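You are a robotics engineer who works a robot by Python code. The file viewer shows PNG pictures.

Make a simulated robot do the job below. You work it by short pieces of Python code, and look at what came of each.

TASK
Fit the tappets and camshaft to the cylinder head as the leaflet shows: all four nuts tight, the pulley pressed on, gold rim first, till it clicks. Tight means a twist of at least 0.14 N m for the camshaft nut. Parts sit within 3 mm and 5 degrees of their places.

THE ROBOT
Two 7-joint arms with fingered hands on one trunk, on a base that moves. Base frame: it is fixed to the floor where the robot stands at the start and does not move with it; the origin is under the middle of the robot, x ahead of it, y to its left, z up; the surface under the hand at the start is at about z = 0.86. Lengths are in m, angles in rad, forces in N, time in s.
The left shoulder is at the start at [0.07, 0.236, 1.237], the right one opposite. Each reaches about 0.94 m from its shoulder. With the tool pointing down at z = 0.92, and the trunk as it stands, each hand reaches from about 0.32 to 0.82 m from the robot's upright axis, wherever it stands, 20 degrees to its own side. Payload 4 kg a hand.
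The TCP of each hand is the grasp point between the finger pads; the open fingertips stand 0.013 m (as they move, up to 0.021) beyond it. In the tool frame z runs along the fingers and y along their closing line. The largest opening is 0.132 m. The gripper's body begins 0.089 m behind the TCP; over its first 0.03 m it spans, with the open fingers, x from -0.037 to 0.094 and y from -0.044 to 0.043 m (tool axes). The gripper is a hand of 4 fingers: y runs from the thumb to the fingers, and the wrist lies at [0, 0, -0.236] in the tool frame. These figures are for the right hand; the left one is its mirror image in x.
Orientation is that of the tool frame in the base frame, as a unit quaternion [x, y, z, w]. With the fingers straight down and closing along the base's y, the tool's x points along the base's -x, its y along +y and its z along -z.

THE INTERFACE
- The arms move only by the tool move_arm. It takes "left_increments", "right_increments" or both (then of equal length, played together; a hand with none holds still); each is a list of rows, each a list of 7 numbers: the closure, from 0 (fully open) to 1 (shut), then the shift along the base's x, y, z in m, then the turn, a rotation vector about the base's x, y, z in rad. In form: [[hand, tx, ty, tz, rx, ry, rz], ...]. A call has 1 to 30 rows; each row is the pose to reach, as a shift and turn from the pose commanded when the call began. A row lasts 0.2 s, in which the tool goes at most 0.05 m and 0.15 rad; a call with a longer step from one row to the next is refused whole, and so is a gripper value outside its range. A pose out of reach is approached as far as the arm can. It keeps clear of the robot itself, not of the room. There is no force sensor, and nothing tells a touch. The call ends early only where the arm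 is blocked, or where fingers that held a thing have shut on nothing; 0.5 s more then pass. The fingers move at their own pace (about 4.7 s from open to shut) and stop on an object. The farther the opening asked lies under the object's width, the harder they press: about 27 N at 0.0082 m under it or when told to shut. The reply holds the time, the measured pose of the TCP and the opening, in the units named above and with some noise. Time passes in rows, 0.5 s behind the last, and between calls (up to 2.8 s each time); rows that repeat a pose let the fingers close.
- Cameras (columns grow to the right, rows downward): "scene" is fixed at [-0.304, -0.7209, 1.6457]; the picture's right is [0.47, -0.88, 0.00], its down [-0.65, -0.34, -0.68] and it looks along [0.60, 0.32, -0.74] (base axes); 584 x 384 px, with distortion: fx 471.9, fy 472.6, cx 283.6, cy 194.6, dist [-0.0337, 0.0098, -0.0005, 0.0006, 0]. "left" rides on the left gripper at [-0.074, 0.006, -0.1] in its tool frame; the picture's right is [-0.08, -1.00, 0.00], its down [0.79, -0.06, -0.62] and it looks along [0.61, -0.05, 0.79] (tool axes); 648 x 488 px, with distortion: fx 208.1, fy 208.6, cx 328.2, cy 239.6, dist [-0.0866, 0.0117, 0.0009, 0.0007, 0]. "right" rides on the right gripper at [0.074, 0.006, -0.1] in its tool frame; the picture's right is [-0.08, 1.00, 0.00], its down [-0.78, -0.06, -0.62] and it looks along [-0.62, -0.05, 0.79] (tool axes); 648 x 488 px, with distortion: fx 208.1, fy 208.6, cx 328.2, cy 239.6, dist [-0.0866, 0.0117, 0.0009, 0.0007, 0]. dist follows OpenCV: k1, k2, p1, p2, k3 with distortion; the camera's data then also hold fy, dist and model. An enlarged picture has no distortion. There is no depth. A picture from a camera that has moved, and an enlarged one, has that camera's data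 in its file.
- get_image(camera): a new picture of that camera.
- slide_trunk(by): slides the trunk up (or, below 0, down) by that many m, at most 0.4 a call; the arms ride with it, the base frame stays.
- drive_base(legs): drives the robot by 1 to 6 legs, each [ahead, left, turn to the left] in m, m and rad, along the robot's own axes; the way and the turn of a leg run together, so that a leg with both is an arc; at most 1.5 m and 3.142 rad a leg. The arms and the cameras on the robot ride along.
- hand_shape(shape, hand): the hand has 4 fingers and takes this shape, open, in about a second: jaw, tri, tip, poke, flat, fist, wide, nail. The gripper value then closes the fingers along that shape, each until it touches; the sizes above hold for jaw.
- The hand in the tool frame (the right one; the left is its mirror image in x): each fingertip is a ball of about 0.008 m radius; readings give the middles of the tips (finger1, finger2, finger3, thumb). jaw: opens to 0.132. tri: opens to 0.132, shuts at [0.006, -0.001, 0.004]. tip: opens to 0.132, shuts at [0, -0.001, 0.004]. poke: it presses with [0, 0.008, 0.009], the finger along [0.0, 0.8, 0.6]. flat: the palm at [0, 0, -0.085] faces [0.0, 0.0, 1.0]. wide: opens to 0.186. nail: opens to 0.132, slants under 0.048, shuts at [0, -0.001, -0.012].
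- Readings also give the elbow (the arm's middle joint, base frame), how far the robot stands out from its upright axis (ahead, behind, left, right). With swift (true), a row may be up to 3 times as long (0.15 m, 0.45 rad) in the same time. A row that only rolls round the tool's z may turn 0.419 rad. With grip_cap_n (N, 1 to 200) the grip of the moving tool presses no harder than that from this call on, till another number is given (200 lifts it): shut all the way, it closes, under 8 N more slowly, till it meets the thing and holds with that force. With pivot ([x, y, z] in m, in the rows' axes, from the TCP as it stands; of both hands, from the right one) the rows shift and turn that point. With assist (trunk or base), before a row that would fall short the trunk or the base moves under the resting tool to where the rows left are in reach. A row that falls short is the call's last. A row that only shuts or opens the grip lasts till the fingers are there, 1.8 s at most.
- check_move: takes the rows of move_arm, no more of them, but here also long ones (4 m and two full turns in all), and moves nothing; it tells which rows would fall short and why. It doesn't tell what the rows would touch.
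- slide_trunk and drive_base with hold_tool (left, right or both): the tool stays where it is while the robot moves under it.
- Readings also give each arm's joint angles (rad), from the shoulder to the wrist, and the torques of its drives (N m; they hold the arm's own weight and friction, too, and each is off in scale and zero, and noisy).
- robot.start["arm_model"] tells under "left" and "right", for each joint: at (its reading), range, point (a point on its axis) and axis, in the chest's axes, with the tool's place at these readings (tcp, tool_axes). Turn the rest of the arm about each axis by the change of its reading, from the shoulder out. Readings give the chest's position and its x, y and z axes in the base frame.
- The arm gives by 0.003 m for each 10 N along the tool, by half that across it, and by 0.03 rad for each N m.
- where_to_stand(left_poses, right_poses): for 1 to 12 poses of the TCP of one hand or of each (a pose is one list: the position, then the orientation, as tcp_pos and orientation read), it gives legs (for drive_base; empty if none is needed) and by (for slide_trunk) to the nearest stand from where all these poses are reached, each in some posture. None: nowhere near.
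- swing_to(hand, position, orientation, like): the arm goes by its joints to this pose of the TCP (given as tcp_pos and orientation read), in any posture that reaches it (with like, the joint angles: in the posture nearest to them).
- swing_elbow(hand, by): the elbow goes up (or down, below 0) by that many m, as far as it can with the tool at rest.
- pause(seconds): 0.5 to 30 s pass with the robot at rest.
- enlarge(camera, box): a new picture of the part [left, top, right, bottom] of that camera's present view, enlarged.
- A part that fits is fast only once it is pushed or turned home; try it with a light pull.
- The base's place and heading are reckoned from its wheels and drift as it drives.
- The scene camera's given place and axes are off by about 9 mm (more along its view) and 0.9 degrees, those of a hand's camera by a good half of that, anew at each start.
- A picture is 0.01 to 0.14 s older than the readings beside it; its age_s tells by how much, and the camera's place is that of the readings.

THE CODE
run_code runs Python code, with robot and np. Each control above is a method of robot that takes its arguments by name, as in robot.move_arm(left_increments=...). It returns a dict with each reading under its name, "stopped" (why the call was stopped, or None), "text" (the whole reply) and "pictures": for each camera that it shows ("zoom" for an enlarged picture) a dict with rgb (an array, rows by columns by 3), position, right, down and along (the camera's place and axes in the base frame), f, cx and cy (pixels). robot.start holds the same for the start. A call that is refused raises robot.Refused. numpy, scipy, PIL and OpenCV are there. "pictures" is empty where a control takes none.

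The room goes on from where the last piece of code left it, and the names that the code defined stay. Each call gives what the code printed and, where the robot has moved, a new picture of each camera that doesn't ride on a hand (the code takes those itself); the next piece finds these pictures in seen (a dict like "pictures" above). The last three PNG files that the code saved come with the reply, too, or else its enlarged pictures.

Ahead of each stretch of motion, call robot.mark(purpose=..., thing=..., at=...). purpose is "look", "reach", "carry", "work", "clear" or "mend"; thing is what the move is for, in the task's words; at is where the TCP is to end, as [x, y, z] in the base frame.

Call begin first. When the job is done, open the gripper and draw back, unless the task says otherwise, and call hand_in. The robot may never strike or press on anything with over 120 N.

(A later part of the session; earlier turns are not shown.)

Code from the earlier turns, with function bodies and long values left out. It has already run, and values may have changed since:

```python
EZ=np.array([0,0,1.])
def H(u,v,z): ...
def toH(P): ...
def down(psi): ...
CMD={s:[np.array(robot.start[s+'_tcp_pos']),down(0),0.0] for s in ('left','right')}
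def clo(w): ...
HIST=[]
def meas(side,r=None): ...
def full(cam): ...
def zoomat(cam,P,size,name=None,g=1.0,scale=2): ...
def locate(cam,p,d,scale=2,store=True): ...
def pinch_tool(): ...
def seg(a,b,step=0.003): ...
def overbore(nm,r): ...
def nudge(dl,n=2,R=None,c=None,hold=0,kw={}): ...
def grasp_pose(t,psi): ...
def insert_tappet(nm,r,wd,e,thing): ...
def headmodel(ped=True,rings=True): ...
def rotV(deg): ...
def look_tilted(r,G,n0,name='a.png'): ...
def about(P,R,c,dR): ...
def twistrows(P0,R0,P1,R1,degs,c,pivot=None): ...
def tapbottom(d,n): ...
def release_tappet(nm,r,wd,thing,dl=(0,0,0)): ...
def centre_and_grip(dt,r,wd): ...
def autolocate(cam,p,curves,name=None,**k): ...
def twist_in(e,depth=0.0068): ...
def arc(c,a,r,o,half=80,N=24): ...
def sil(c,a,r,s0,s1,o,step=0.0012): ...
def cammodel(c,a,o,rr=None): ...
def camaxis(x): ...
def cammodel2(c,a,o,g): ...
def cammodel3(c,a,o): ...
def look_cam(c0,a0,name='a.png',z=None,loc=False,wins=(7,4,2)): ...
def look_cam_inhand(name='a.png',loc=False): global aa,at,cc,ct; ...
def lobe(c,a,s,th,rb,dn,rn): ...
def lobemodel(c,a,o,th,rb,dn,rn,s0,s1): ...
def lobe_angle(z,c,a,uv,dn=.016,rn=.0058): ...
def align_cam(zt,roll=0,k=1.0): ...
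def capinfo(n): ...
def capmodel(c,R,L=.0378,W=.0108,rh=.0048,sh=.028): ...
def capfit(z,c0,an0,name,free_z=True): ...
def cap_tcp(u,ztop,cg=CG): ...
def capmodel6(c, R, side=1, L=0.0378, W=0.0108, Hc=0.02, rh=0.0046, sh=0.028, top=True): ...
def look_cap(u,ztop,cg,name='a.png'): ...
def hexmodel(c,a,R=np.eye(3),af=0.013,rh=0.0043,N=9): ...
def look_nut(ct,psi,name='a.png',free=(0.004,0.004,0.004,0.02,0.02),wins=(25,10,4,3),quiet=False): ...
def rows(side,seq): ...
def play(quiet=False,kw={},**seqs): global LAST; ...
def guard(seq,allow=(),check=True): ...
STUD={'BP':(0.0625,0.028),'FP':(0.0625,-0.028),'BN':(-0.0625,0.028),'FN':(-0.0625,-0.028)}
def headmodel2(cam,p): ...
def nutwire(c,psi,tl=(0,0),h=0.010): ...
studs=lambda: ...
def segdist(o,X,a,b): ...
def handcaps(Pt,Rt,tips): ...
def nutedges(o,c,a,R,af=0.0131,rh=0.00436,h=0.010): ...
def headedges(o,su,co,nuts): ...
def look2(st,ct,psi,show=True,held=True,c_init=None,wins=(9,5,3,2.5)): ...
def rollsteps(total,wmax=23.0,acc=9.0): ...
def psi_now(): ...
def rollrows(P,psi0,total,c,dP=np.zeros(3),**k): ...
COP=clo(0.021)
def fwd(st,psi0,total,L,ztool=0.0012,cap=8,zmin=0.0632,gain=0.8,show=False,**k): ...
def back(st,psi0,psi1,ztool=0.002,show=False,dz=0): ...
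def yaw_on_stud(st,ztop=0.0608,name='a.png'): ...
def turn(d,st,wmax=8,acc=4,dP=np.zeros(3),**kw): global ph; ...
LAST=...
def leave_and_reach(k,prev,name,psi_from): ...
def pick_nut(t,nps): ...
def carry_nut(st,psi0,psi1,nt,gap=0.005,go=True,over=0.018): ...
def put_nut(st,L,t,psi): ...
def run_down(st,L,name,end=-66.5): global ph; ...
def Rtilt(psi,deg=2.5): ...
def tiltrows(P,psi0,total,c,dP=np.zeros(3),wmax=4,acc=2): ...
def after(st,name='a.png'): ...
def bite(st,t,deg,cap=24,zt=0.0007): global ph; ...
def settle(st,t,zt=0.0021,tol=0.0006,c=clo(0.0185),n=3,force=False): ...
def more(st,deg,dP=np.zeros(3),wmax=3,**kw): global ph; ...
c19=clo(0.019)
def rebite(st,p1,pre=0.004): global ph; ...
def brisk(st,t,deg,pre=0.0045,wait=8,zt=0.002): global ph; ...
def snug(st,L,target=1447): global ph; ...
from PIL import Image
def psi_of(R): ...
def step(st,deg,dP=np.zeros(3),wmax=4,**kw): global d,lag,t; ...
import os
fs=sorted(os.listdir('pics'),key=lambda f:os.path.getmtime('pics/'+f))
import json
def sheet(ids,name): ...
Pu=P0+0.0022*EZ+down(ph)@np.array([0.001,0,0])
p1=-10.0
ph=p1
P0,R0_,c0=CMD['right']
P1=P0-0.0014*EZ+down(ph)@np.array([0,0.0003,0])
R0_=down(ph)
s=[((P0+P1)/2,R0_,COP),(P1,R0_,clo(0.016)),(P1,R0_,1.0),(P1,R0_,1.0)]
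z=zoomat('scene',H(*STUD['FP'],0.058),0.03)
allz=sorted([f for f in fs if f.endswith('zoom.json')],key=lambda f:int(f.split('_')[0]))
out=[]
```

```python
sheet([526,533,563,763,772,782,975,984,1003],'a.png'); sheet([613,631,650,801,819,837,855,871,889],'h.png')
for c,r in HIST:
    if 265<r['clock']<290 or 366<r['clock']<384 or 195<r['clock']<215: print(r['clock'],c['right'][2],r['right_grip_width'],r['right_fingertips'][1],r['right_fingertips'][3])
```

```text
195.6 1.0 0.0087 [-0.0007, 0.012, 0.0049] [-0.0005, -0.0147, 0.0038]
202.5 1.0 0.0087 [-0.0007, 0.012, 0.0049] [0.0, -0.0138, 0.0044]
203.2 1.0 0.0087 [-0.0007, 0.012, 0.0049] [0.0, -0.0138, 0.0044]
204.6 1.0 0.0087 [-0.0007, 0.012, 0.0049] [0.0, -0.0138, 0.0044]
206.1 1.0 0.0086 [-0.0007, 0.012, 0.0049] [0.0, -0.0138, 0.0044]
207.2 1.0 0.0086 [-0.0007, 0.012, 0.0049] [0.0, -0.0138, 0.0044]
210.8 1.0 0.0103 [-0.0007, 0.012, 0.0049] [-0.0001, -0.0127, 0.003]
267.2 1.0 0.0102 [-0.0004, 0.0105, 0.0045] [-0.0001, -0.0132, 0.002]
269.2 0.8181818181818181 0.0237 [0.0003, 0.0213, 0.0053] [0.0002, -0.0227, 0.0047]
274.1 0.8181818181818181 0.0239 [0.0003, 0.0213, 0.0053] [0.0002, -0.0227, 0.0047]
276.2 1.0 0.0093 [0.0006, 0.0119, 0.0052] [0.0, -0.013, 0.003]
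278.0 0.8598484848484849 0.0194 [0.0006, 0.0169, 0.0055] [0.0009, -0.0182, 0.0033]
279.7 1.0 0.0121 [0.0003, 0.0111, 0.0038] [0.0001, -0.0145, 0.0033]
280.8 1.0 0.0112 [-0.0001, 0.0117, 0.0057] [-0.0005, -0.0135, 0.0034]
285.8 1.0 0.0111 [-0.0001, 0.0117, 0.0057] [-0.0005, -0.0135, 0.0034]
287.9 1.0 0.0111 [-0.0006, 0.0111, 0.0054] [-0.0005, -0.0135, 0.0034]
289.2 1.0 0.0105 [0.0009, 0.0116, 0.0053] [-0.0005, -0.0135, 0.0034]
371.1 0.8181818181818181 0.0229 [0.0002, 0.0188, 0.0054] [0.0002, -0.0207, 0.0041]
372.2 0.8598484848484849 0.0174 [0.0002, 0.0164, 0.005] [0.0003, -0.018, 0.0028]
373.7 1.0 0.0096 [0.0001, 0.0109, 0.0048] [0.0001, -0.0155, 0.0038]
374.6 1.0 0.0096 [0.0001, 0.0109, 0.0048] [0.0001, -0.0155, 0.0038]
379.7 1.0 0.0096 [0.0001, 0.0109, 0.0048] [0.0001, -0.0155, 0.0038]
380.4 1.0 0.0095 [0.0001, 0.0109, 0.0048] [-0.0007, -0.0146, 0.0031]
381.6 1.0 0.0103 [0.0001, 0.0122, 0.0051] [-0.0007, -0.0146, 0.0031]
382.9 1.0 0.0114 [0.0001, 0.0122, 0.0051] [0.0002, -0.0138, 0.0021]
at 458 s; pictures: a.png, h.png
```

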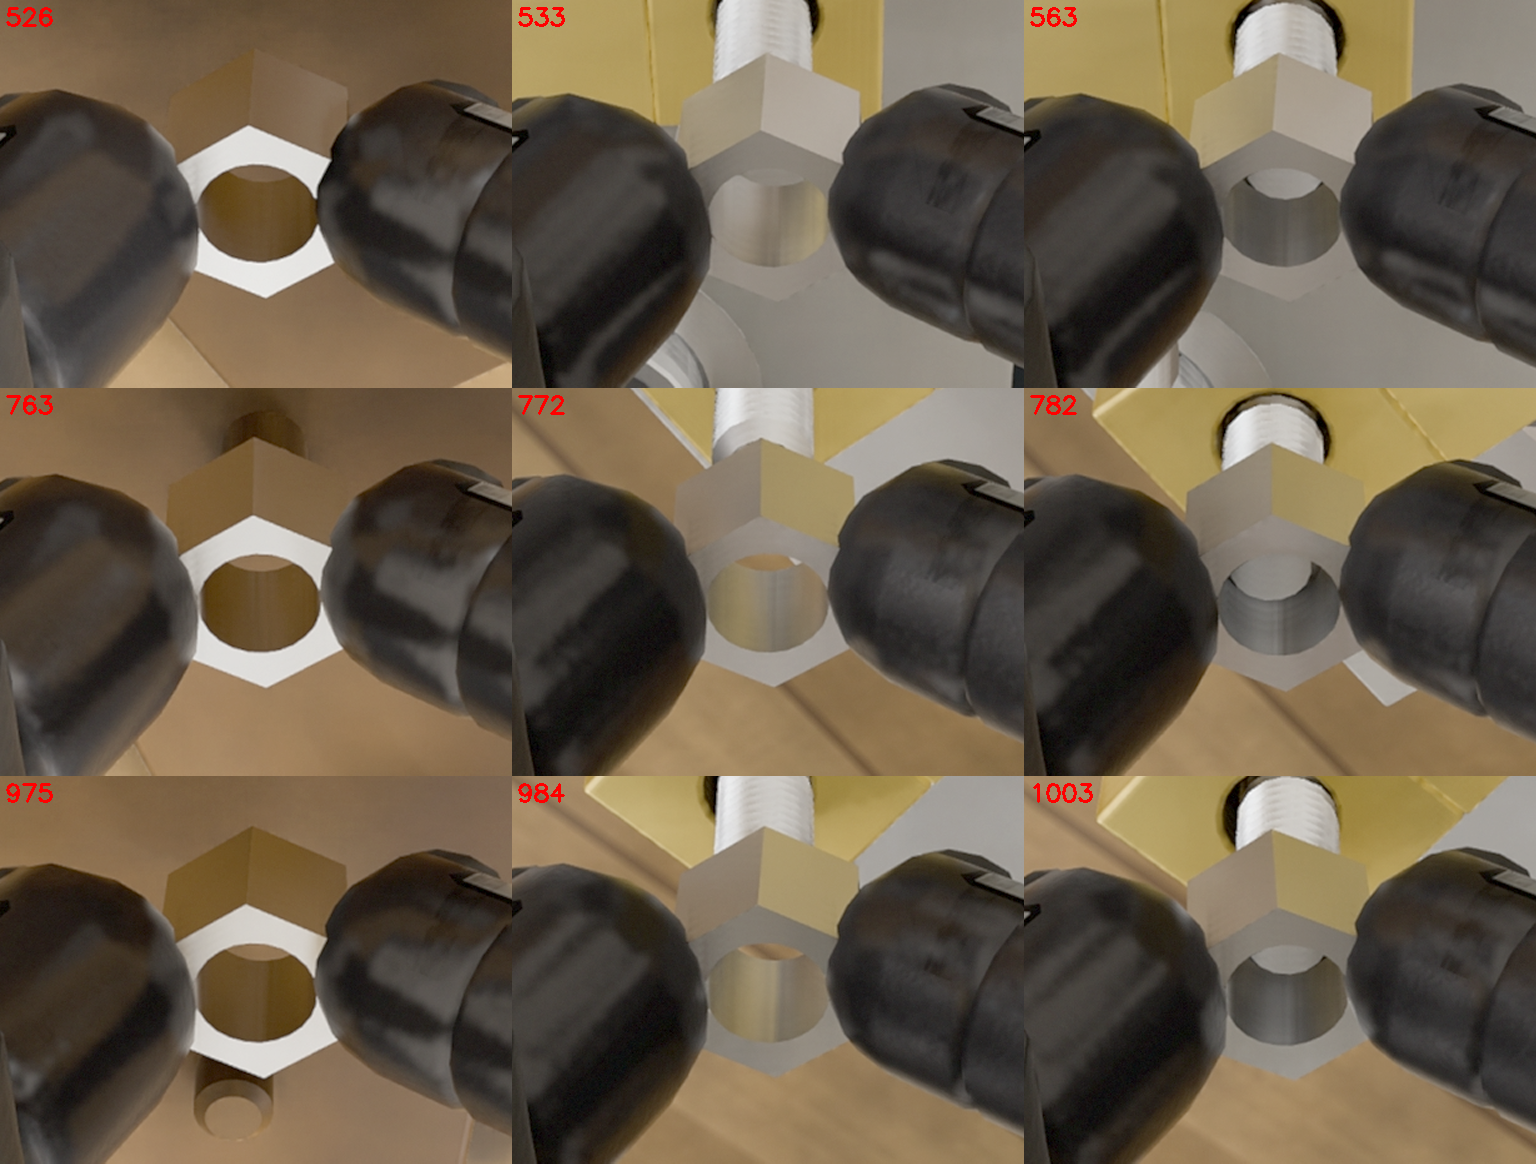

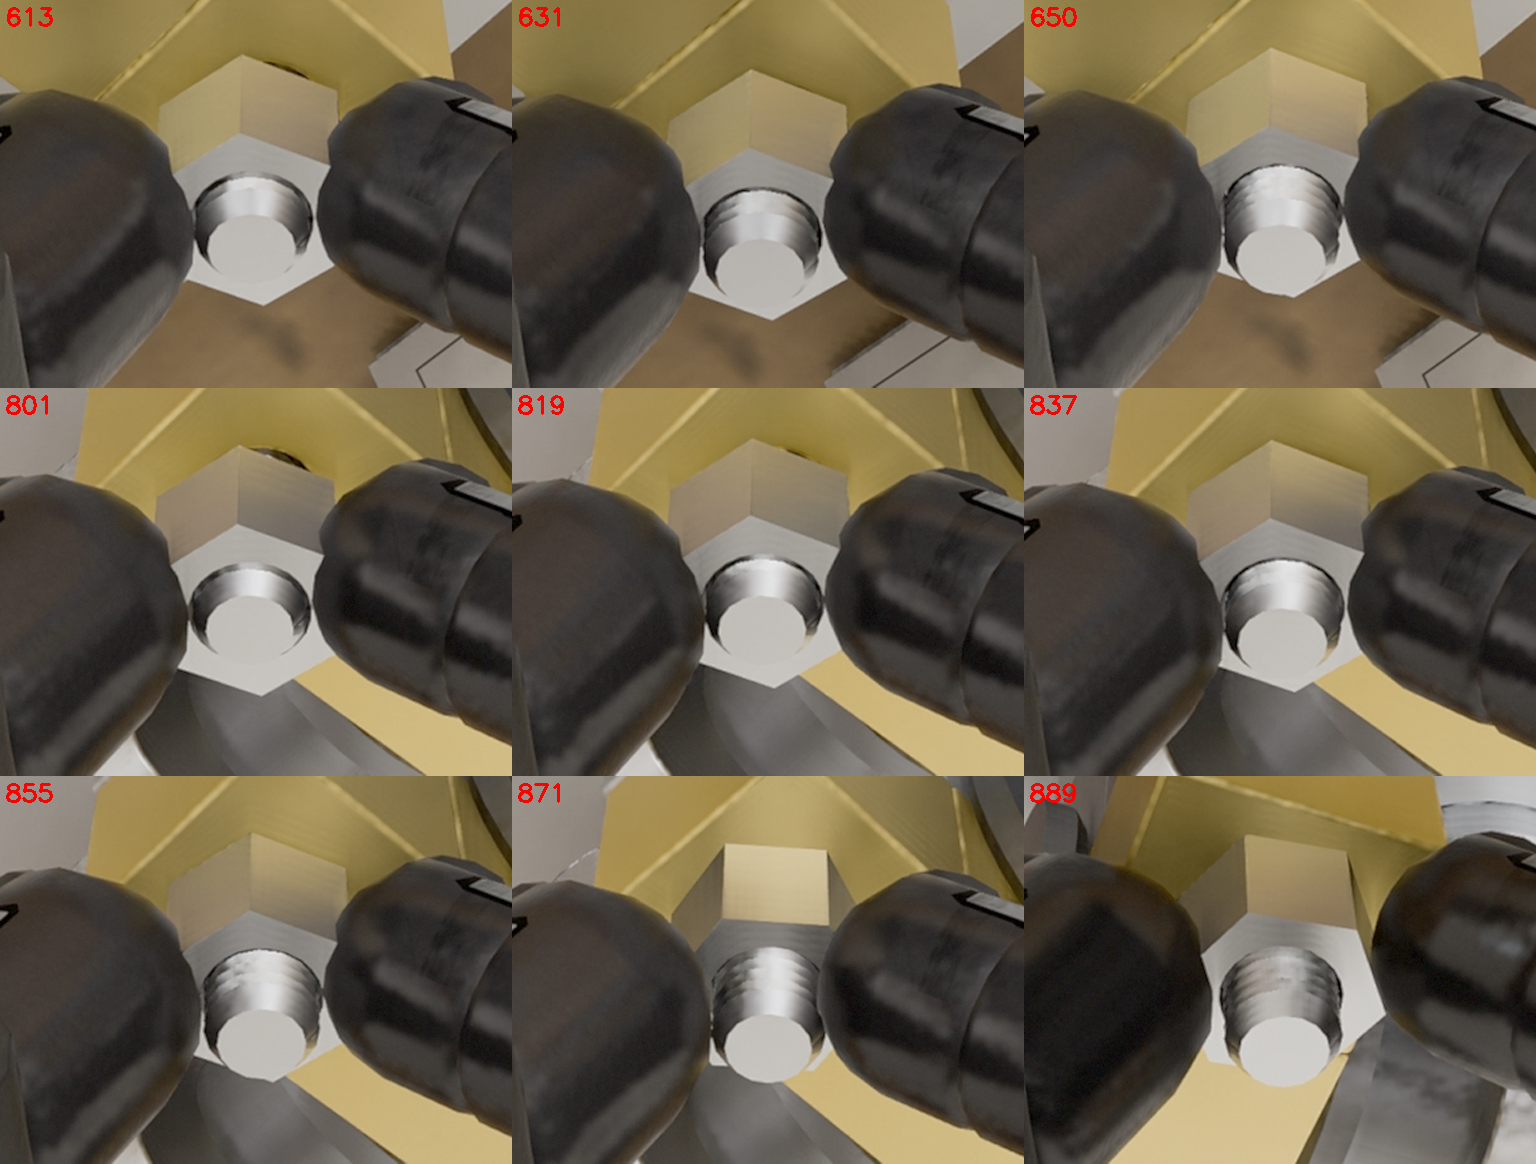

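```python
Rtilt.__defaults__=(4.0,)
P0,R0_,c0=CMD['right']
s=[(P0+0.0007*EZ*a,Rtilt(ph,4*a),1.0) for a in(0.25,0.5,0.75,1,1)]
play(right=s,quiet=True); lag,t,d=after('FP'); print(LAST['right_grip_width'],toH(meas('right')[0]))
```

```text
hand -10.0 nut -7.4 lag 2.6 (0.82, 0.27, 80) tool [0.2 0.2 0.6] tq7 -0.09 tq [16.23, -0.29, 7.03, 0.26, 0.98, 0.41] tips [-0.0001, 0.0138, 0.0046] [-0.0007, -0.012, 0.0021]
   t 459.3 nut moved -0.0 total 1468.5
0.012 [ 0.0614 -0.0265  0.0617]
at 459 s; pictures: scene, a.png
```

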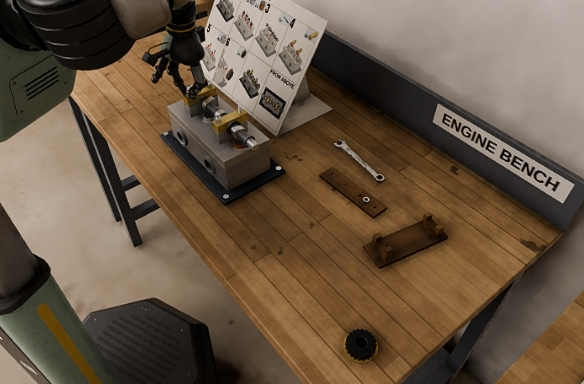

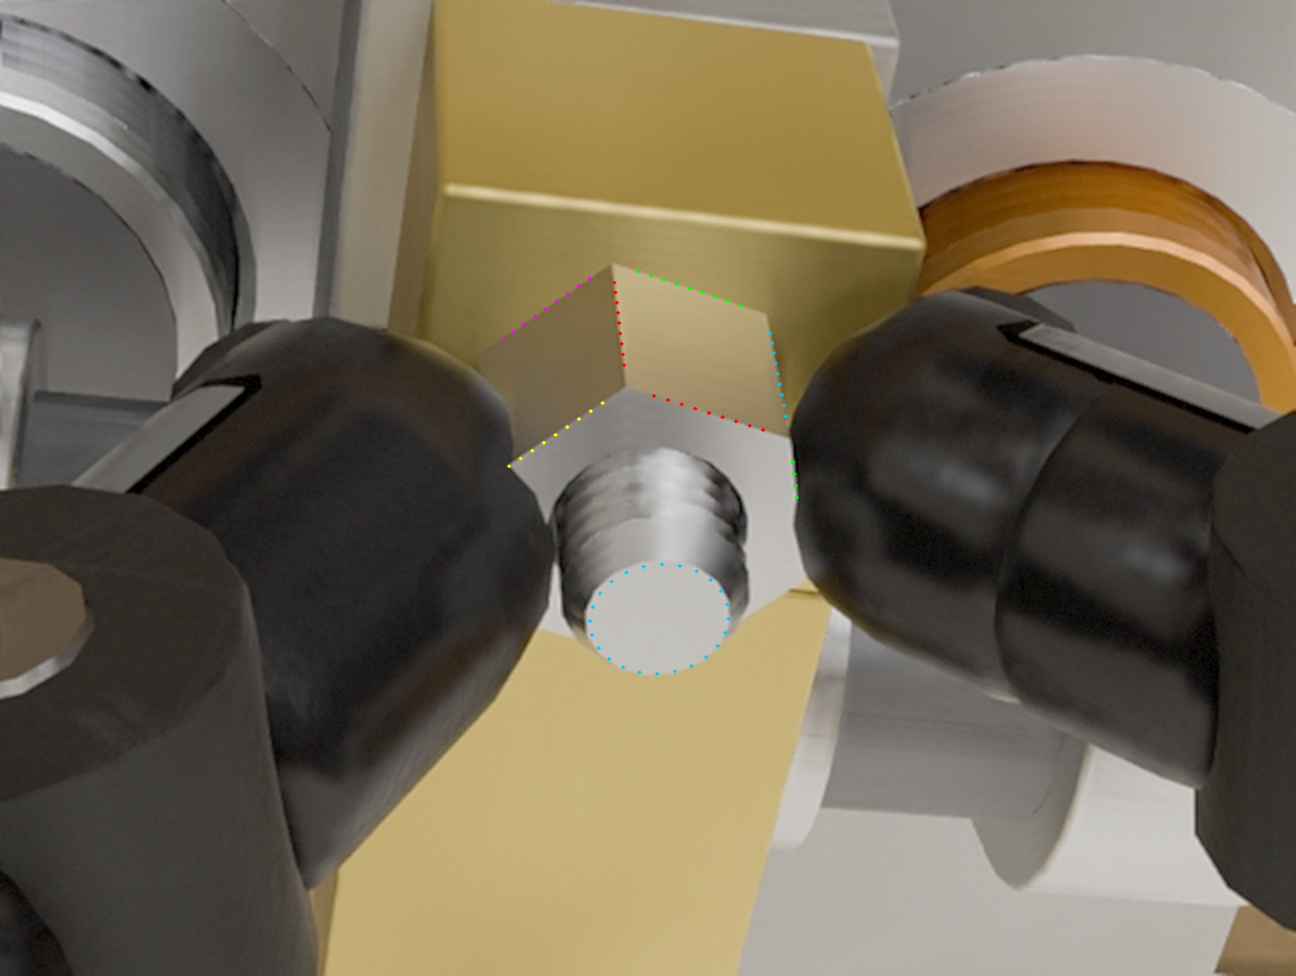

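```python
P0,R0_,c0=CMD['right']
play(right=[(P0,R0_,c19)],quiet=True); lag,t,d=after('FP'); print(LAST['right_grip_width'],toH(meas('right')[0]))
z=zoomat('scene',H(*STUD['FP'],0.058),0.03); Image.fromarray((255*(z['rgb']/255.)**0.6).astype(np.uint8)).resize((1460,960),Image.LANCZOS).save('h.png')
full('left'); z=zoomat('left',H(*STUD['FP'],0.058),0.03); Image.fromarray((255*(z['rgb']/255.)**0.6).astype(np.uint8)).resize((1296,976),Image.LANCZOS).save('l.png')
```

```text
hand -10.0 nut -7.7 lag 2.3 (0.8, 0.48, 104) tool [-1.  -0.6  0.9] tq7 0.04 tq [16.67, 0.46, 6.5, -0.53, 0.31, 0.01] tips [0.0001, 0.0168, 0.0045] [0.0003, -0.0188, 0.0021]
   t 460.8 nut moved 0.3 total 1468.8
0.0189 [ 0.061  -0.0282  0.0609]
at 461 s; pictures: scene, a.png, h.png, l.png
```

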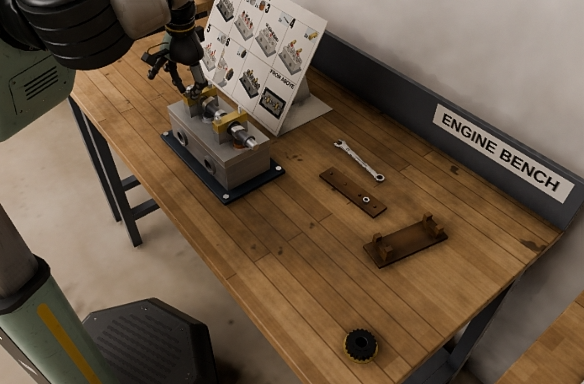

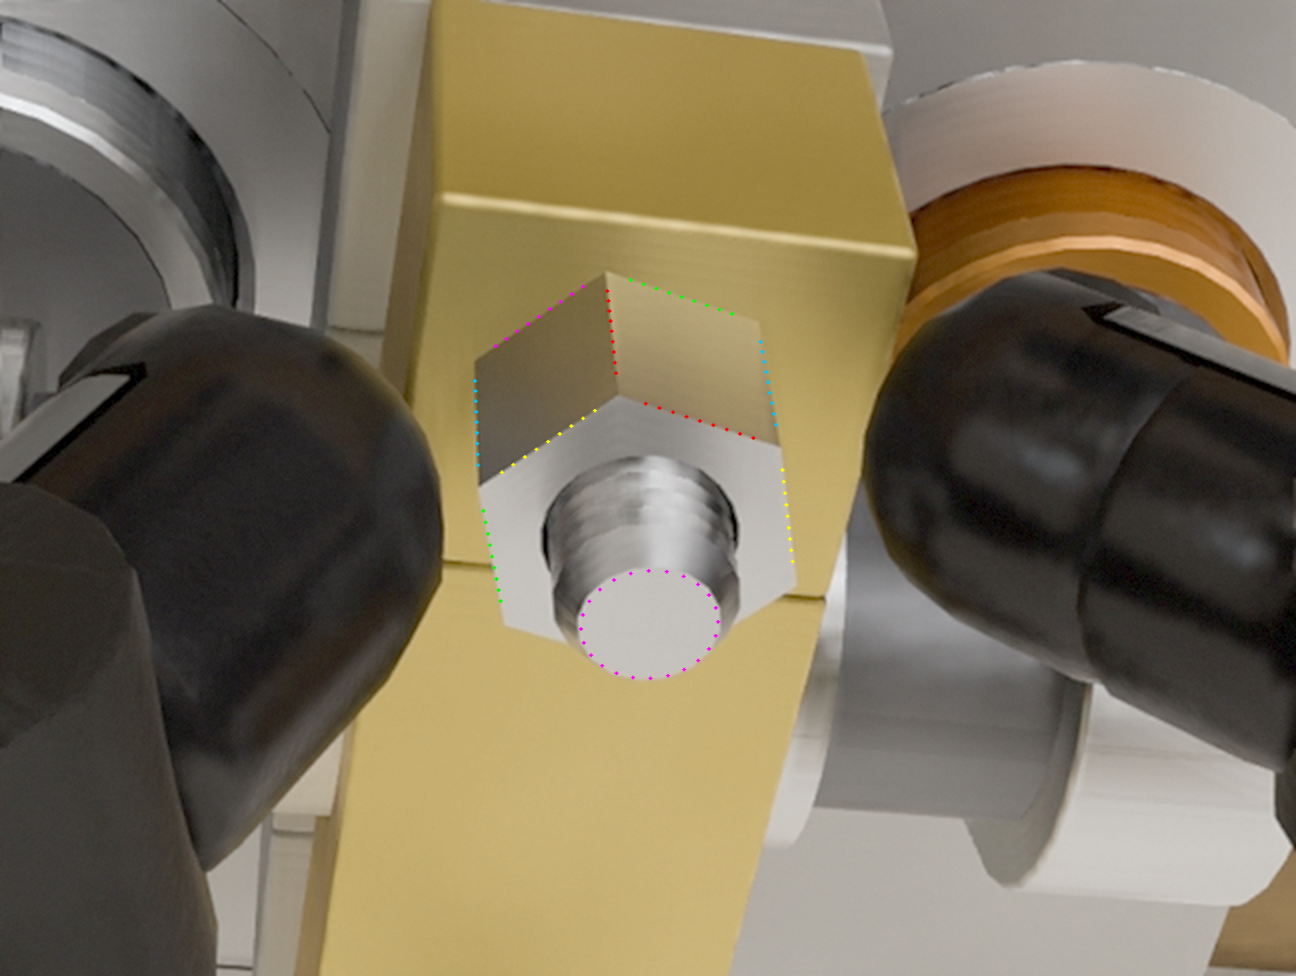

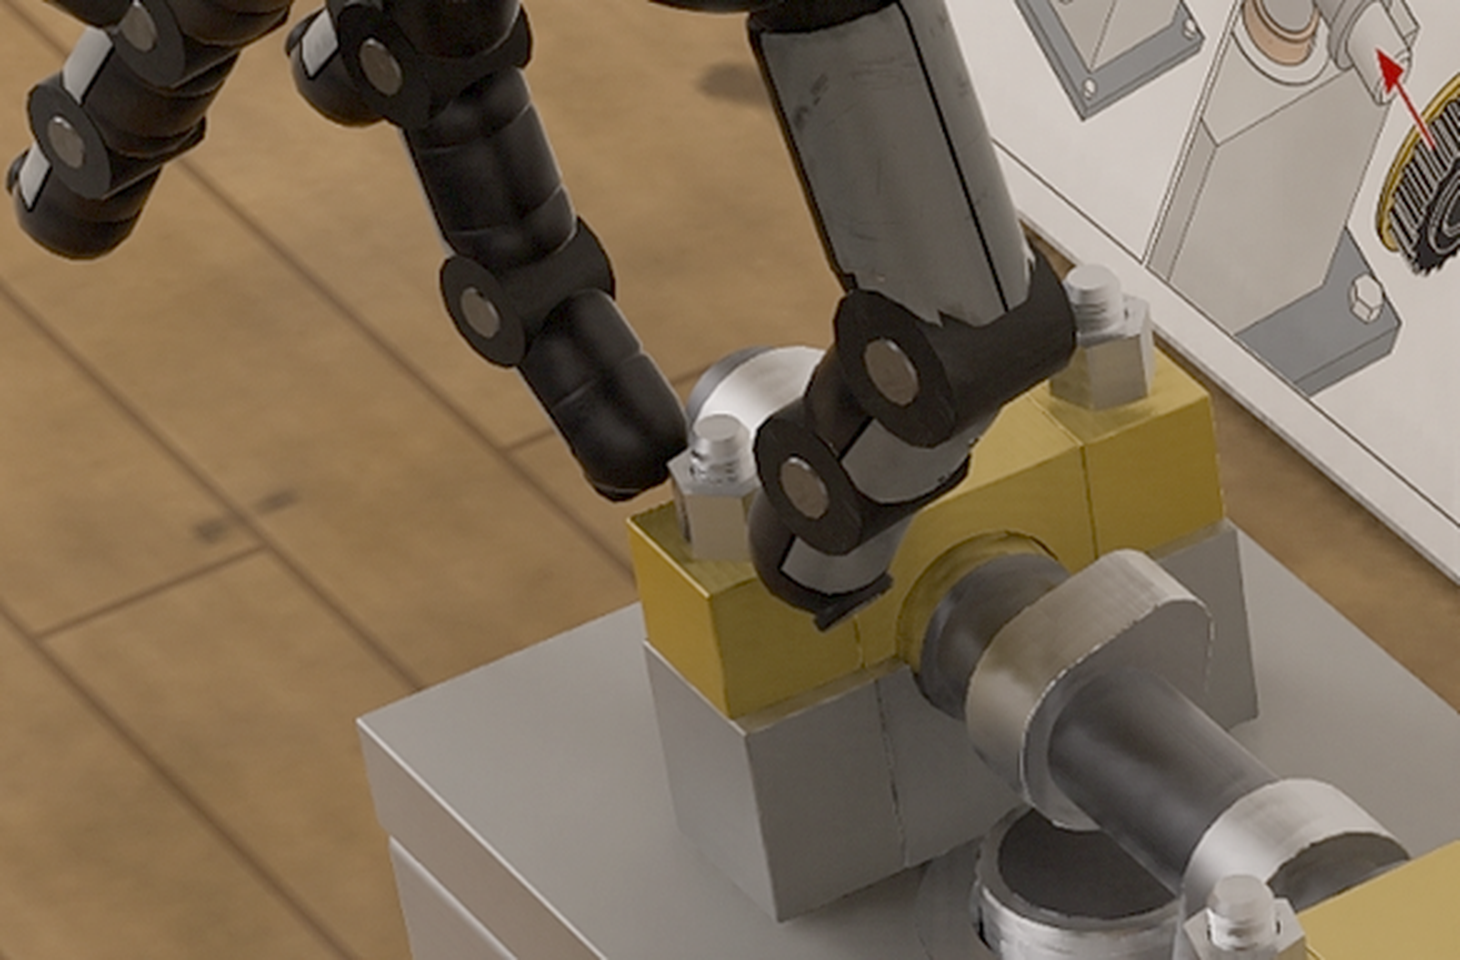

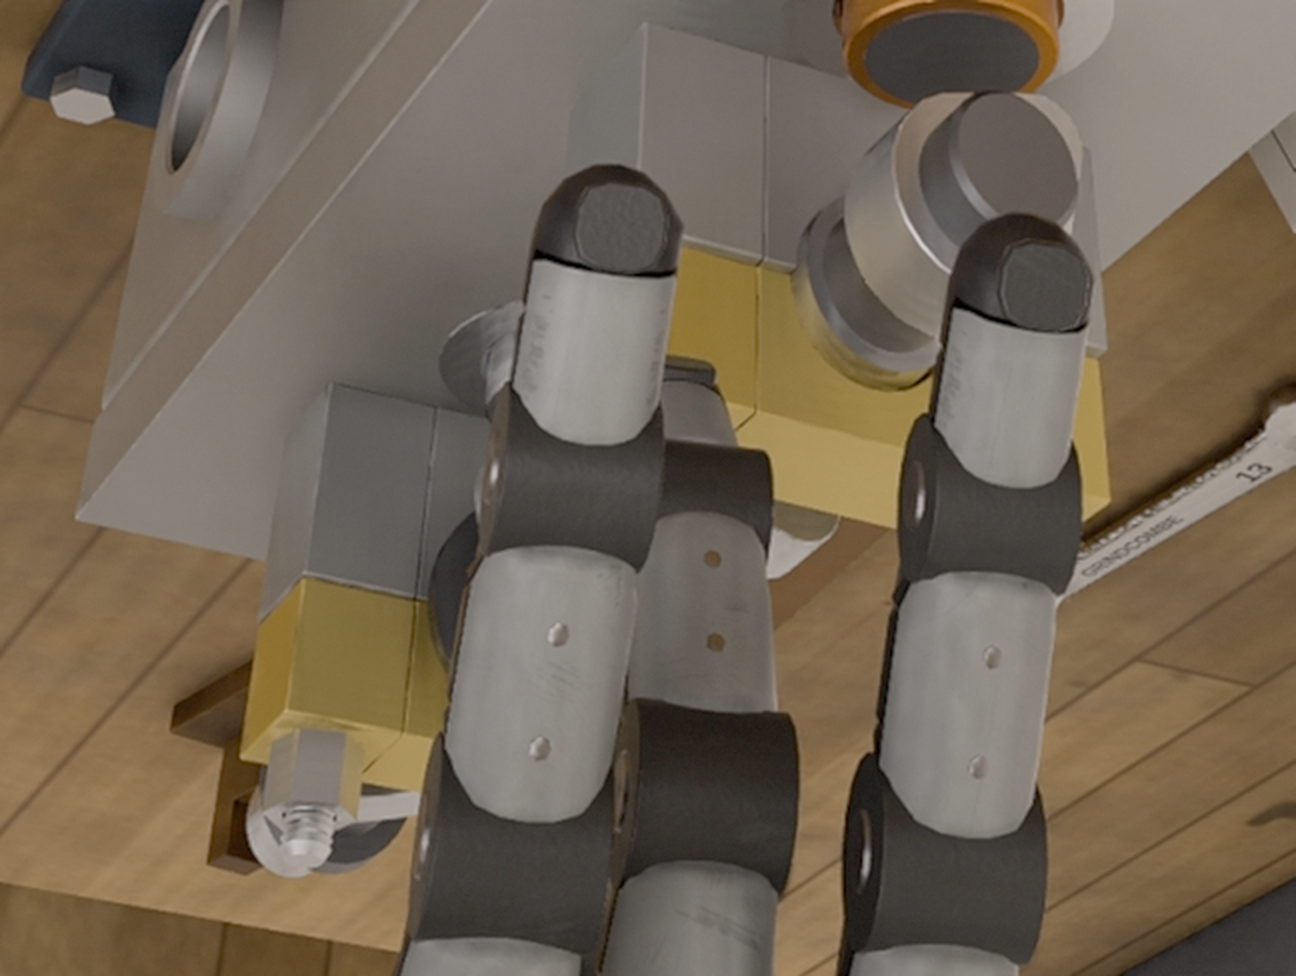

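```python
for c,r in HIST:
    if r['clock']<196:
        ft=np.array(r['right_fingertips']); print(r['clock'],r['right_shape'],'ask %.1f'%(132*(1-c['right'][2])),'w %.1f'%(1000*r['right_grip_width']),'tips gap %.1f'%(1000*(ft[1,1]-ft[3,1])-16),'z %.1f %.1f'%(1000*ft[1,2],1000*ft[3,2]),np.round(toH(np.array(r['right_tcp_pos'])),3))
out=[]
for f in allz:
    j=json.load(open('pics/'+f)); n=int(f.split('_')[0])
    if 330<n<492 and 'position' in j and abs(j['along'][2]+0.79)<0.03 and j['f']>500: out.append((n,round(j['f']),np.round(toH(np.array(j['position'])),2).tolist()))
print([o for o in out if o[2][0]<0.25])
```

```text
11.4 tip ask 52.0 w 51.5 tips gap 54.3 z 6.2 4.8 [-0.309  0.057 -0.062]
13.8 tip ask 24.0 w 31.6 tips gap 31.0 z 4.8 3.2 [-0.308  0.057 -0.075]
15.2 tip ask 24.0 w 31.0 tips gap 31.0 z 4.8 3.2 [-0.308  0.058 -0.048]
16.8 tip ask 24.0 w 22.0 tips gap 23.0 z 4.7 2.7 [-0.247  0.04   0.103]
22.2 tip ask 46.0 w 43.5 tips gap 47.4 z 6.3 3.7 [-0.336  0.123 -0.055]
23.9 tip ask 46.0 w 43.5 tips gap 46.4 z 6.3 3.4 [-0.345  0.126 -0.077]
26.0 tip ask 22.0 w 31.1 tips gap 30.5 z 4.9 2.7 [-0.345  0.126 -0.08 ]
27.3 tip ask 22.0 w 30.3 tips gap 31.8 z 5.0 2.7 [-0.344  0.122 -0.068]
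31.4 tip ask 50.0 w 50.7 tips gap 51.8 z 4.9 2.8 [-0.322  0.025 -0.079]
34.3 tip ask 48.0 w 49.2 tips gap 51.0 z 4.9 2.9 [-0.326  0.026 -0.081]
36.6 tip ask 29.0 w 31.5 tips gap 31.5 z 4.7 2.9 [-0.321  0.026 -0.083]
37.9 tip ask 29.0 w 31.1 tips gap 31.9 z 4.7 2.9 [-0.32   0.026 -0.066]
43.0 tip ask 29.0 w 31.2 tips gap 31.2 z 4.7 2.9 [0.197 0.254 0.104]
46.7 tip ask 29.0 w 31.2 tips gap 31.7 z 4.7 3.7 [-0.027  0.001  0.104]
48.4 tip ask 29.0 w 31.2 tips gap 31.7 z 4.7 3.7 [-0.028 -0.004  0.023]
49.1 tip ask 29.0 w 31.2 tips gap 31.7 z 4.7 3.7 [-0.027 -0.001  0.02 ]
50.1 tip ask 29.0 w 31.3 tips gap 31.0 z 4.7 3.0 [-0.025 -0.001  0.015]
51.6 tip ask 46.0 w 46.3 tips gap 47.0 z 4.5 2.1 [-0.026  0.001  0.013]
54.9 tip ask 49.0 w 48.4 tips gap 48.1 z 4.8 2.8 [-0.128 -0.137 -0.076]
55.9 tip ask 43.5 w 42.8 tips gap 43.6 z 4.4 3.9 [-0.128 -0.133 -0.083]
57.2 tip ask 29.0 w 30.3 tips gap 32.2 z 4.7 2.3 [-0.128 -0.134 -0.083]
60.7 tip ask 29.0 w 29.7 tips gap 32.1 z 6.4 3.9 [ 0.025 -0.     0.022]
61.6 tip ask 29.0 w 30.2 tips gap 33.8 z 6.4 3.8 [ 0.026 -0.001  0.016]
63.3 tip ask 46.5 w 45.0 tips gap 48.5 z 6.4 4.3 [ 0.026 -0.002  0.015]
65.2 tip ask 46.5 w 45.0 tips gap 48.5 z 6.4 4.3 [0.017 0.001 0.015]
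66.5 tip ask 29.0 w 31.3 tips gap 30.8 z 5.0 3.1 [0.019 0.001 0.014]
69.8 tip ask 29.0 w 31.1 tips gap 31.8 z 5.1 3.1 [ 0.025 -0.001  0.022]
71.1 tip ask 29.0 w 31.5 tips gap 31.3 z 5.2 3.1 [ 0.027 -0.002  0.016]
73.0 tip ask 29.0 w 30.2 tips gap 32.2 z 5.5 3.9 [ 0.028 -0.     0.014]
74.9 tip ask 46.5 w 49.6 tips gap 50.5 z 4.5 3.1 [ 0.028 -0.     0.013]
78.8 tip ask 46.5 w 46.9 tips gap 48.3 z 5.0 3.1 [ 0.038 -0.127 -0.077]
79.6 tip ask 39.5 w 39.3 tips gap 41.5 z 5.5 4.5 [ 0.036 -0.129 -0.078]
81.1 tip ask 25.0 w 27.0 tips gap 27.4 z 5.1 2.8 [ 0.039 -0.127 -0.081]
82.4 tip ask 25.0 w 27.0 tips gap 27.4 z 5.1 2.8 [ 0.038 -0.126 -0.072]
86.6 tip ask 25.0 w 26.9 tips gap 27.4 z 5.1 2.8 [ 0.1   -0.002  0.024]
87.5 tip ask 25.0 w 26.9 tips gap 27.4 z 5.1 2.8 [0.098 0.001 0.021]
89.6 tip ask 25.0 w 26.9 tips gap 27.4 z 5.1 2.8 [0.1   0.001 0.015]
91.5 tip ask 42.5 w 42.1 tips gap 43.8 z 4.4 4.6 [0.1   0.    0.015]
96.7 tip ask 45.0 w 43.7 tips gap 45.5 z 5.0 4.0 [-0.322 -0.109 -0.076]
98.7 tip ask 25.0 w 27.5 tips gap 26.9 z 5.7 2.6 [-0.32  -0.108 -0.08 ]
102.2 tip ask 25.0 w 26.7 tips gap 27.5 z 4.7 2.6 [-0.102  0.001  0.022]
104.4 tip ask 25.0 w 27.4 tips gap 25.7 z 4.5 2.6 [-0.101 -0.002  0.015]
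106.1 tip ask 42.5 w 42.5 tips gap 42.3 z 4.8 2.7 [-0.1   -0.     0.015]
107.6 tip ask 42.5 w 42.5 tips gap 42.9 z 4.8 2.8 [-0.161  0.01   0.06 ]
113.4 jaw ask 60.0 w 59.4 tips gap 62.2 z 5.8 4.7 [-0.467  0.15  -0.052]
117.0 jaw ask 0.0 w 21.0 tips gap 16.6 z 5.0 1.9 [-0.464  0.149 -0.061]
118.2 jaw ask 0.0 w 21.0 tips gap 16.6 z 5.0 1.9 [-0.465  0.15  -0.05 ]
120.9 jaw ask 42.0 w 41.9 tips gap 42.8 z 4.9 3.9 [-0.462  0.142 -0.062]
124.5 jaw ask 0.0 w 18.1 tips gap 14.5 z 5.1 3.9 [-0.462  0.141 -0.062]
126.1 jaw ask 0.0 w 17.2 tips gap 14.5 z 5.1 3.9 [-0.462  0.141 -0.049]
127.4 jaw ask 0.0 w 17.2 tips gap 14.5 z 5.1 3.9 [-0.462  0.14  -0.02 ]
134.5 jaw ask 0.0 w 17.3 tips gap 14.5 z 5.1 3.9 [-0.011  0.     0.087]
134.9 jaw ask 0.0 w 17.3 tips gap 14.5 z 5.1 3.9 [-0.011  0.     0.087]
137.2 jaw ask 0.0 w 17.2 tips gap 14.5 z 5.1 3.9 [-0.011 -0.002  0.042]
138.3 jaw ask 0.0 w 17.0 tips gap 14.5 z 5.1 3.9 [-0.01  -0.001  0.035]
139.4 jaw ask 0.0 w 17.0 tips gap 14.5 z 5.1 3.9 [-0.01  -0.001  0.03 ]
141.1 jaw ask 54.0 w 53.3 tips gap 54.4 z 5.6 4.4 [-0.009  0.001  0.031]
142.8 jaw ask 54.0 w 53.3 tips gap 54.4 z 5.6 4.4 [-0.042 -0.001  0.104]
148.8 tip ask 90.0 w 90.1 tips gap 91.9 z 5.1 4.1 [-0.458 -0.096 -0.082]
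151.5 tip ask 69.0 w 71.2 tips gap 72.0 z 5.0 3.7 [-0.457 -0.093 -0.085]
156.6 tip ask 69.0 w 71.2 tips gap 72.8 z 5.4 3.6 [-0.064 -0.002  0.093]
158.3 tip ask 69.0 w 71.2 tips gap 72.8 z 5.4 3.6 [-0.062 -0.     0.078]
160.4 tip ask 69.0 w 71.0 tips gap 71.4 z 5.5 3.6 [-0.062 -0.     0.045]
162.9 tip ask 90.0 w 89.4 tips gap 90.3 z 5.2 4.3 [-0.063  0.     0.088]
167.1 tip ask 90.0 w 89.4 tips gap 90.3 z 5.2 4.3 [-0.164  0.3    0.003]
171.6 tip ask 90.0 w 89.5 tips gap 90.3 z 5.2 4.3 [-0.109  0.241 -0.048]
174.7 tip ask 90.0 w 89.6 tips gap 90.3 z 5.2 4.3 [-0.177  0.346 -0.083]
176.7 tip ask 69.0 w 71.0 tips gap 75.1 z 4.3 3.5 [-0.176  0.347 -0.085]
181.5 tip ask 69.0 w 70.6 tips gap 72.8 z 5.2 4.5 [ 0.063 -0.002  0.092]
183.2 tip ask 69.0 w 70.6 tips gap 72.8 z 5.2 4.5 [ 0.062 -0.002  0.075]
185.1 tip ask 69.0 w 70.6 tips gap 72.8 z 5.2 4.5 [ 0.062 -0.003  0.047]
187.4 tip ask 87.0 w 86.5 tips gap 89.1 z 5.3 4.6 [ 0.063 -0.001  0.089]
191.3 tip ask 24.0 w 25.4 tips gap 26.1 z 5.0 4.0 [-0.249  0.165 -0.075]
192.2 tip ask 24.0 w 25.4 tips gap 26.1 z 5.0 4.0 [-0.244  0.163 -0.079]
194.7 tip ask 0.0 w 9.4 tips gap 10.7 z 4.9 3.8 [-0.245  0.165 -0.079]
195.6 tip ask 0.0 w 8.7 tips gap 10.7 z 4.9 3.8 [-0.244  0.163 -0.07 ]
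[(332, 848, [-0.18, -0.01, 0.11]), (401, 607, [-0.45, -0.17, 0.02]), (404, 553, [-0.45, -0.17, 0.02]), (407, 533, [-0.45, -0.17, 0.02]), (417, 565, [-0.14, -0.01, 0.19]), (422, 565, [-0.14, -0.01, 0.18]), (430, 565, [-0.14, -0.01, 0.15]), (455, 543, [-0.17, 0.27, 0.02]), (459, 533, [-0.17, 0.27, 0.02]), (466, 568, [-0.01, -0.01, 0.19]), (472, 554, [-0.01, -0.01, 0.18]), (480, 568, [-0.01, -0.01, 0.15])]
at 461 s; pictures: none, as the robot has not moved
```

```python
P0,R0_,c0=CMD['right']; P1=P0+0.0011*EZ+down(ph)@np.array([-0.0005,-0.0002,0])
s=[(P1,R0_,c19),(P1,R0_,clo(0.016)),(P1,R0_,1.0),(P1,R0_,1.0)]
play(right=s,kw=dict(grip_cap_n=12),quiet=True); lag,t,d=after('FP'); print(LAST['right_grip_width'],toH(meas('right')[0]))
```

```text
hand -10.0 nut -7.6 lag 2.4 (0.72, 0.27, 65) tool [-0.4 -0.6  2.1] tq7 0.03 tq [17.28, 0.45, 6.87, -0.55, 0.48, 0.01] tips [0.0004, 0.011, 0.0043] [0.0, -0.0134, 0.0038]
   t 462.7 nut moved -0.0 total 1468.7
0.0099 [ 0.0611 -0.0266  0.0615]
at 463 s; pictures: scene, a.png
```

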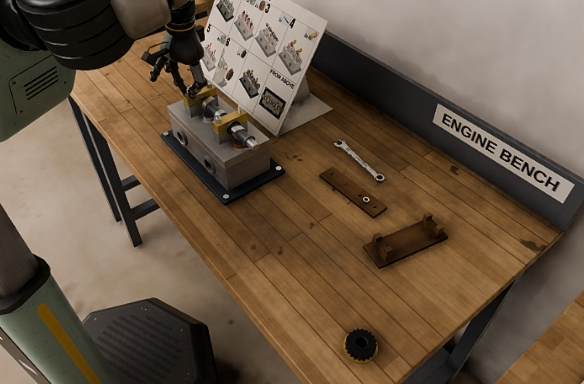

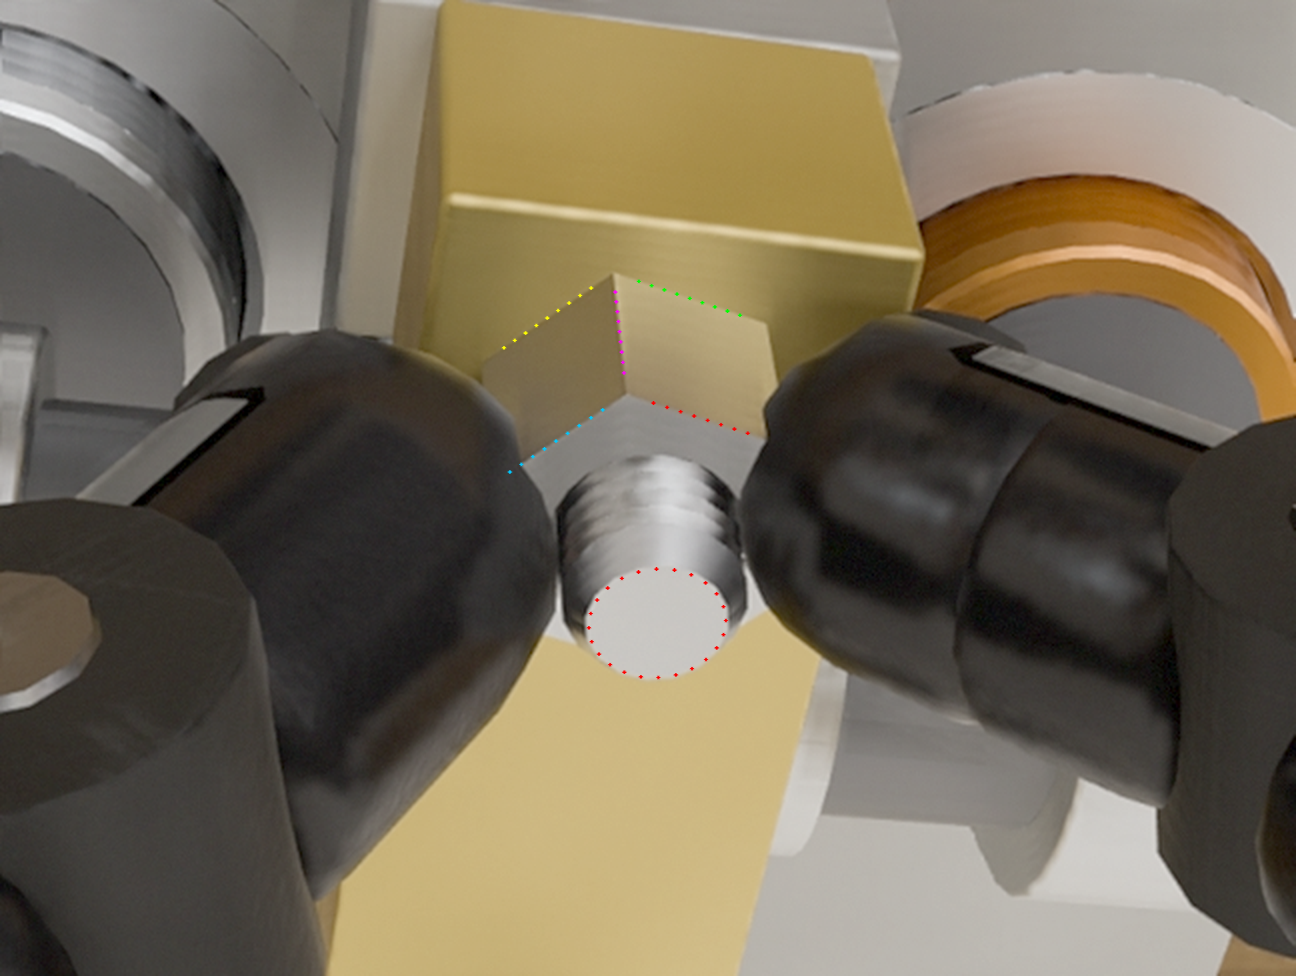

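```python
P1,R0_,c0=CMD['right']; dP=-0.002*EZ
s=[(P1+dP*a,R0_,1.0) for a in(0.33,0.66,1)]+[(P1+dP,R0_,1.0)]*7
play(right=s,kw=dict(grip_cap_n=200),quiet=True); lag,t,d=after('FP'); print(LAST['right_grip_width'],toH(meas('right')[0]))
```

```text
hand -10.0 nut -7.5 lag 2.5 (0.7, 0.26, 66) tool [-0.3 -0.3  1.6] tq7 0.05 tq [16.63, -0.04, 6.27, -0.86, 0.31, -0.19] tips [-0.0003, 0.0113, 0.0041] [0.0006, -0.0126, 0.003]
   t 464.9 nut moved -0.1 total 1468.6
0.0096 [ 0.061  -0.0266  0.061 ]
at 465 s; pictures: scene, a.png
```

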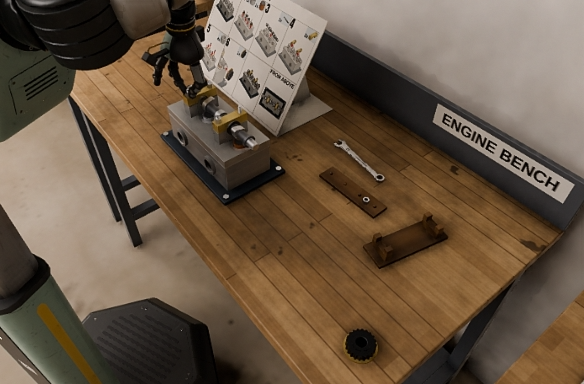

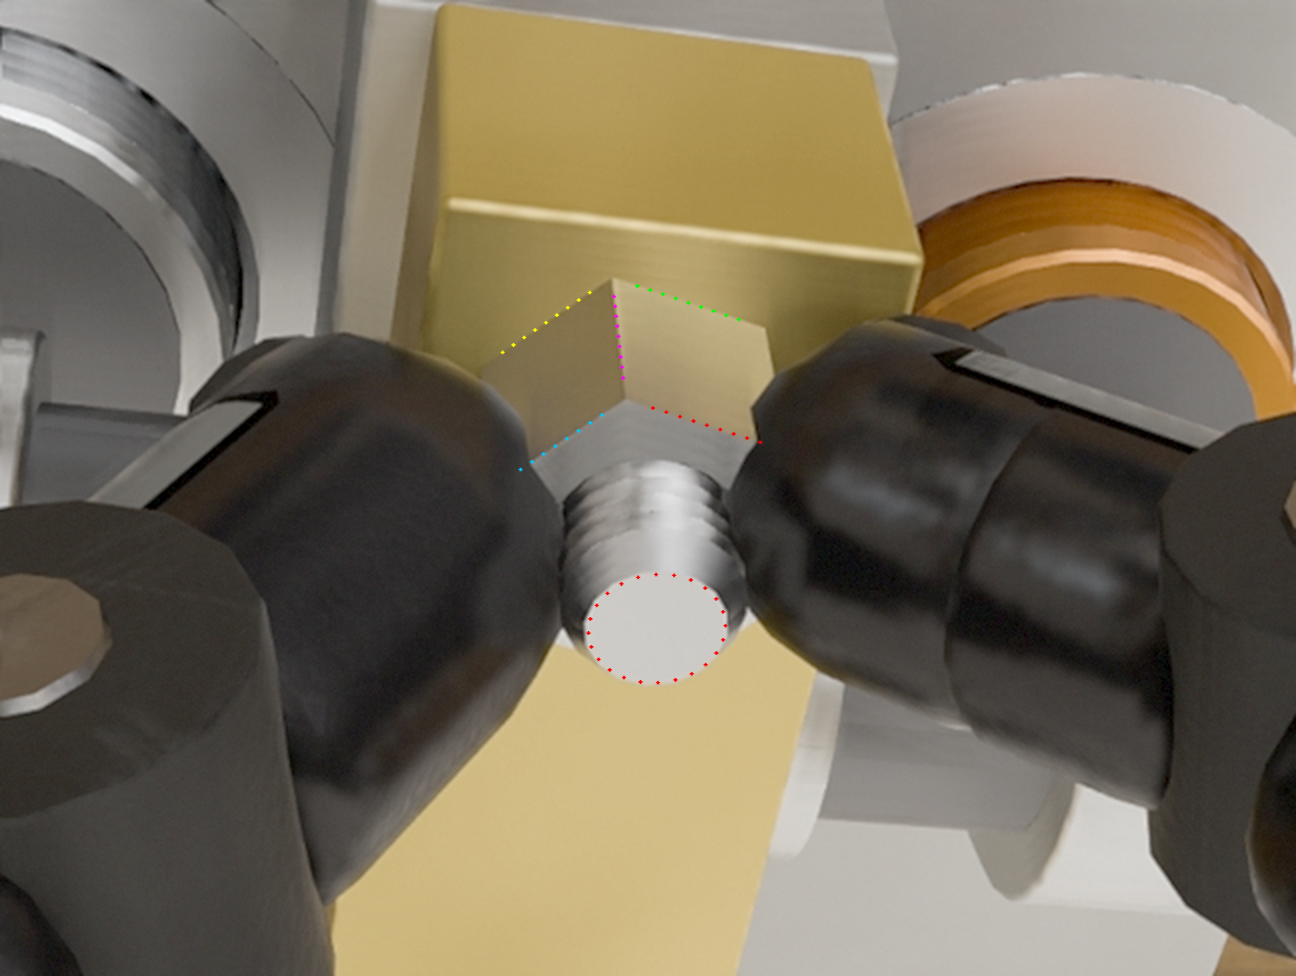

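```python
def tq7(n=2):
    q=[LAST['right_joint torques'][6]]+[robot.pause(seconds=0.5)['right_joint torques'][6] for i in range(n)]; print('   tq7',q,'net',round(np.mean(q)-0.033,3)); return np.mean(q)-0.033
step('FP',6,wmax=3); tq7(); os.replace('a.png','h.png')
if lag<9 and t[2]<0.003: step('FP',9,wmax=3); tq7()
```

```text
hand -16.0 nut -8.3 lag 7.7 (0.8, 0.32, 70) tool [-0.2 -0.3  1.4] tq7 0.18 tq [16.05, 0.69, 6.2, -0.9, 0.06, -0.3] tips [-0.0003, 0.0113, 0.0041] [0.0006, -0.0126, 0.003]
   t 465.9 nut moved 0.8 total 1469.4
   tq7 [0.18, 0.14, 0.14] net 0.12
hand -25.0 nut -13.8 lag 11.2 (0.8, 0.27, 74) tool [ 0.1 -0.3  1.4] tq7 0.19 tq [17.21, 0.23, 7.22, -1.68, 0.35, -0.57] tips [-0.0003, 0.0113, 0.0041] [0.0006, -0.0126, 0.003]
   t 467.9 nut moved 5.5 total 1474.9
   tq7 [0.19, 0.18, 0.21] net 0.16
at 469 s; pictures: scene, h.png, a.png
```

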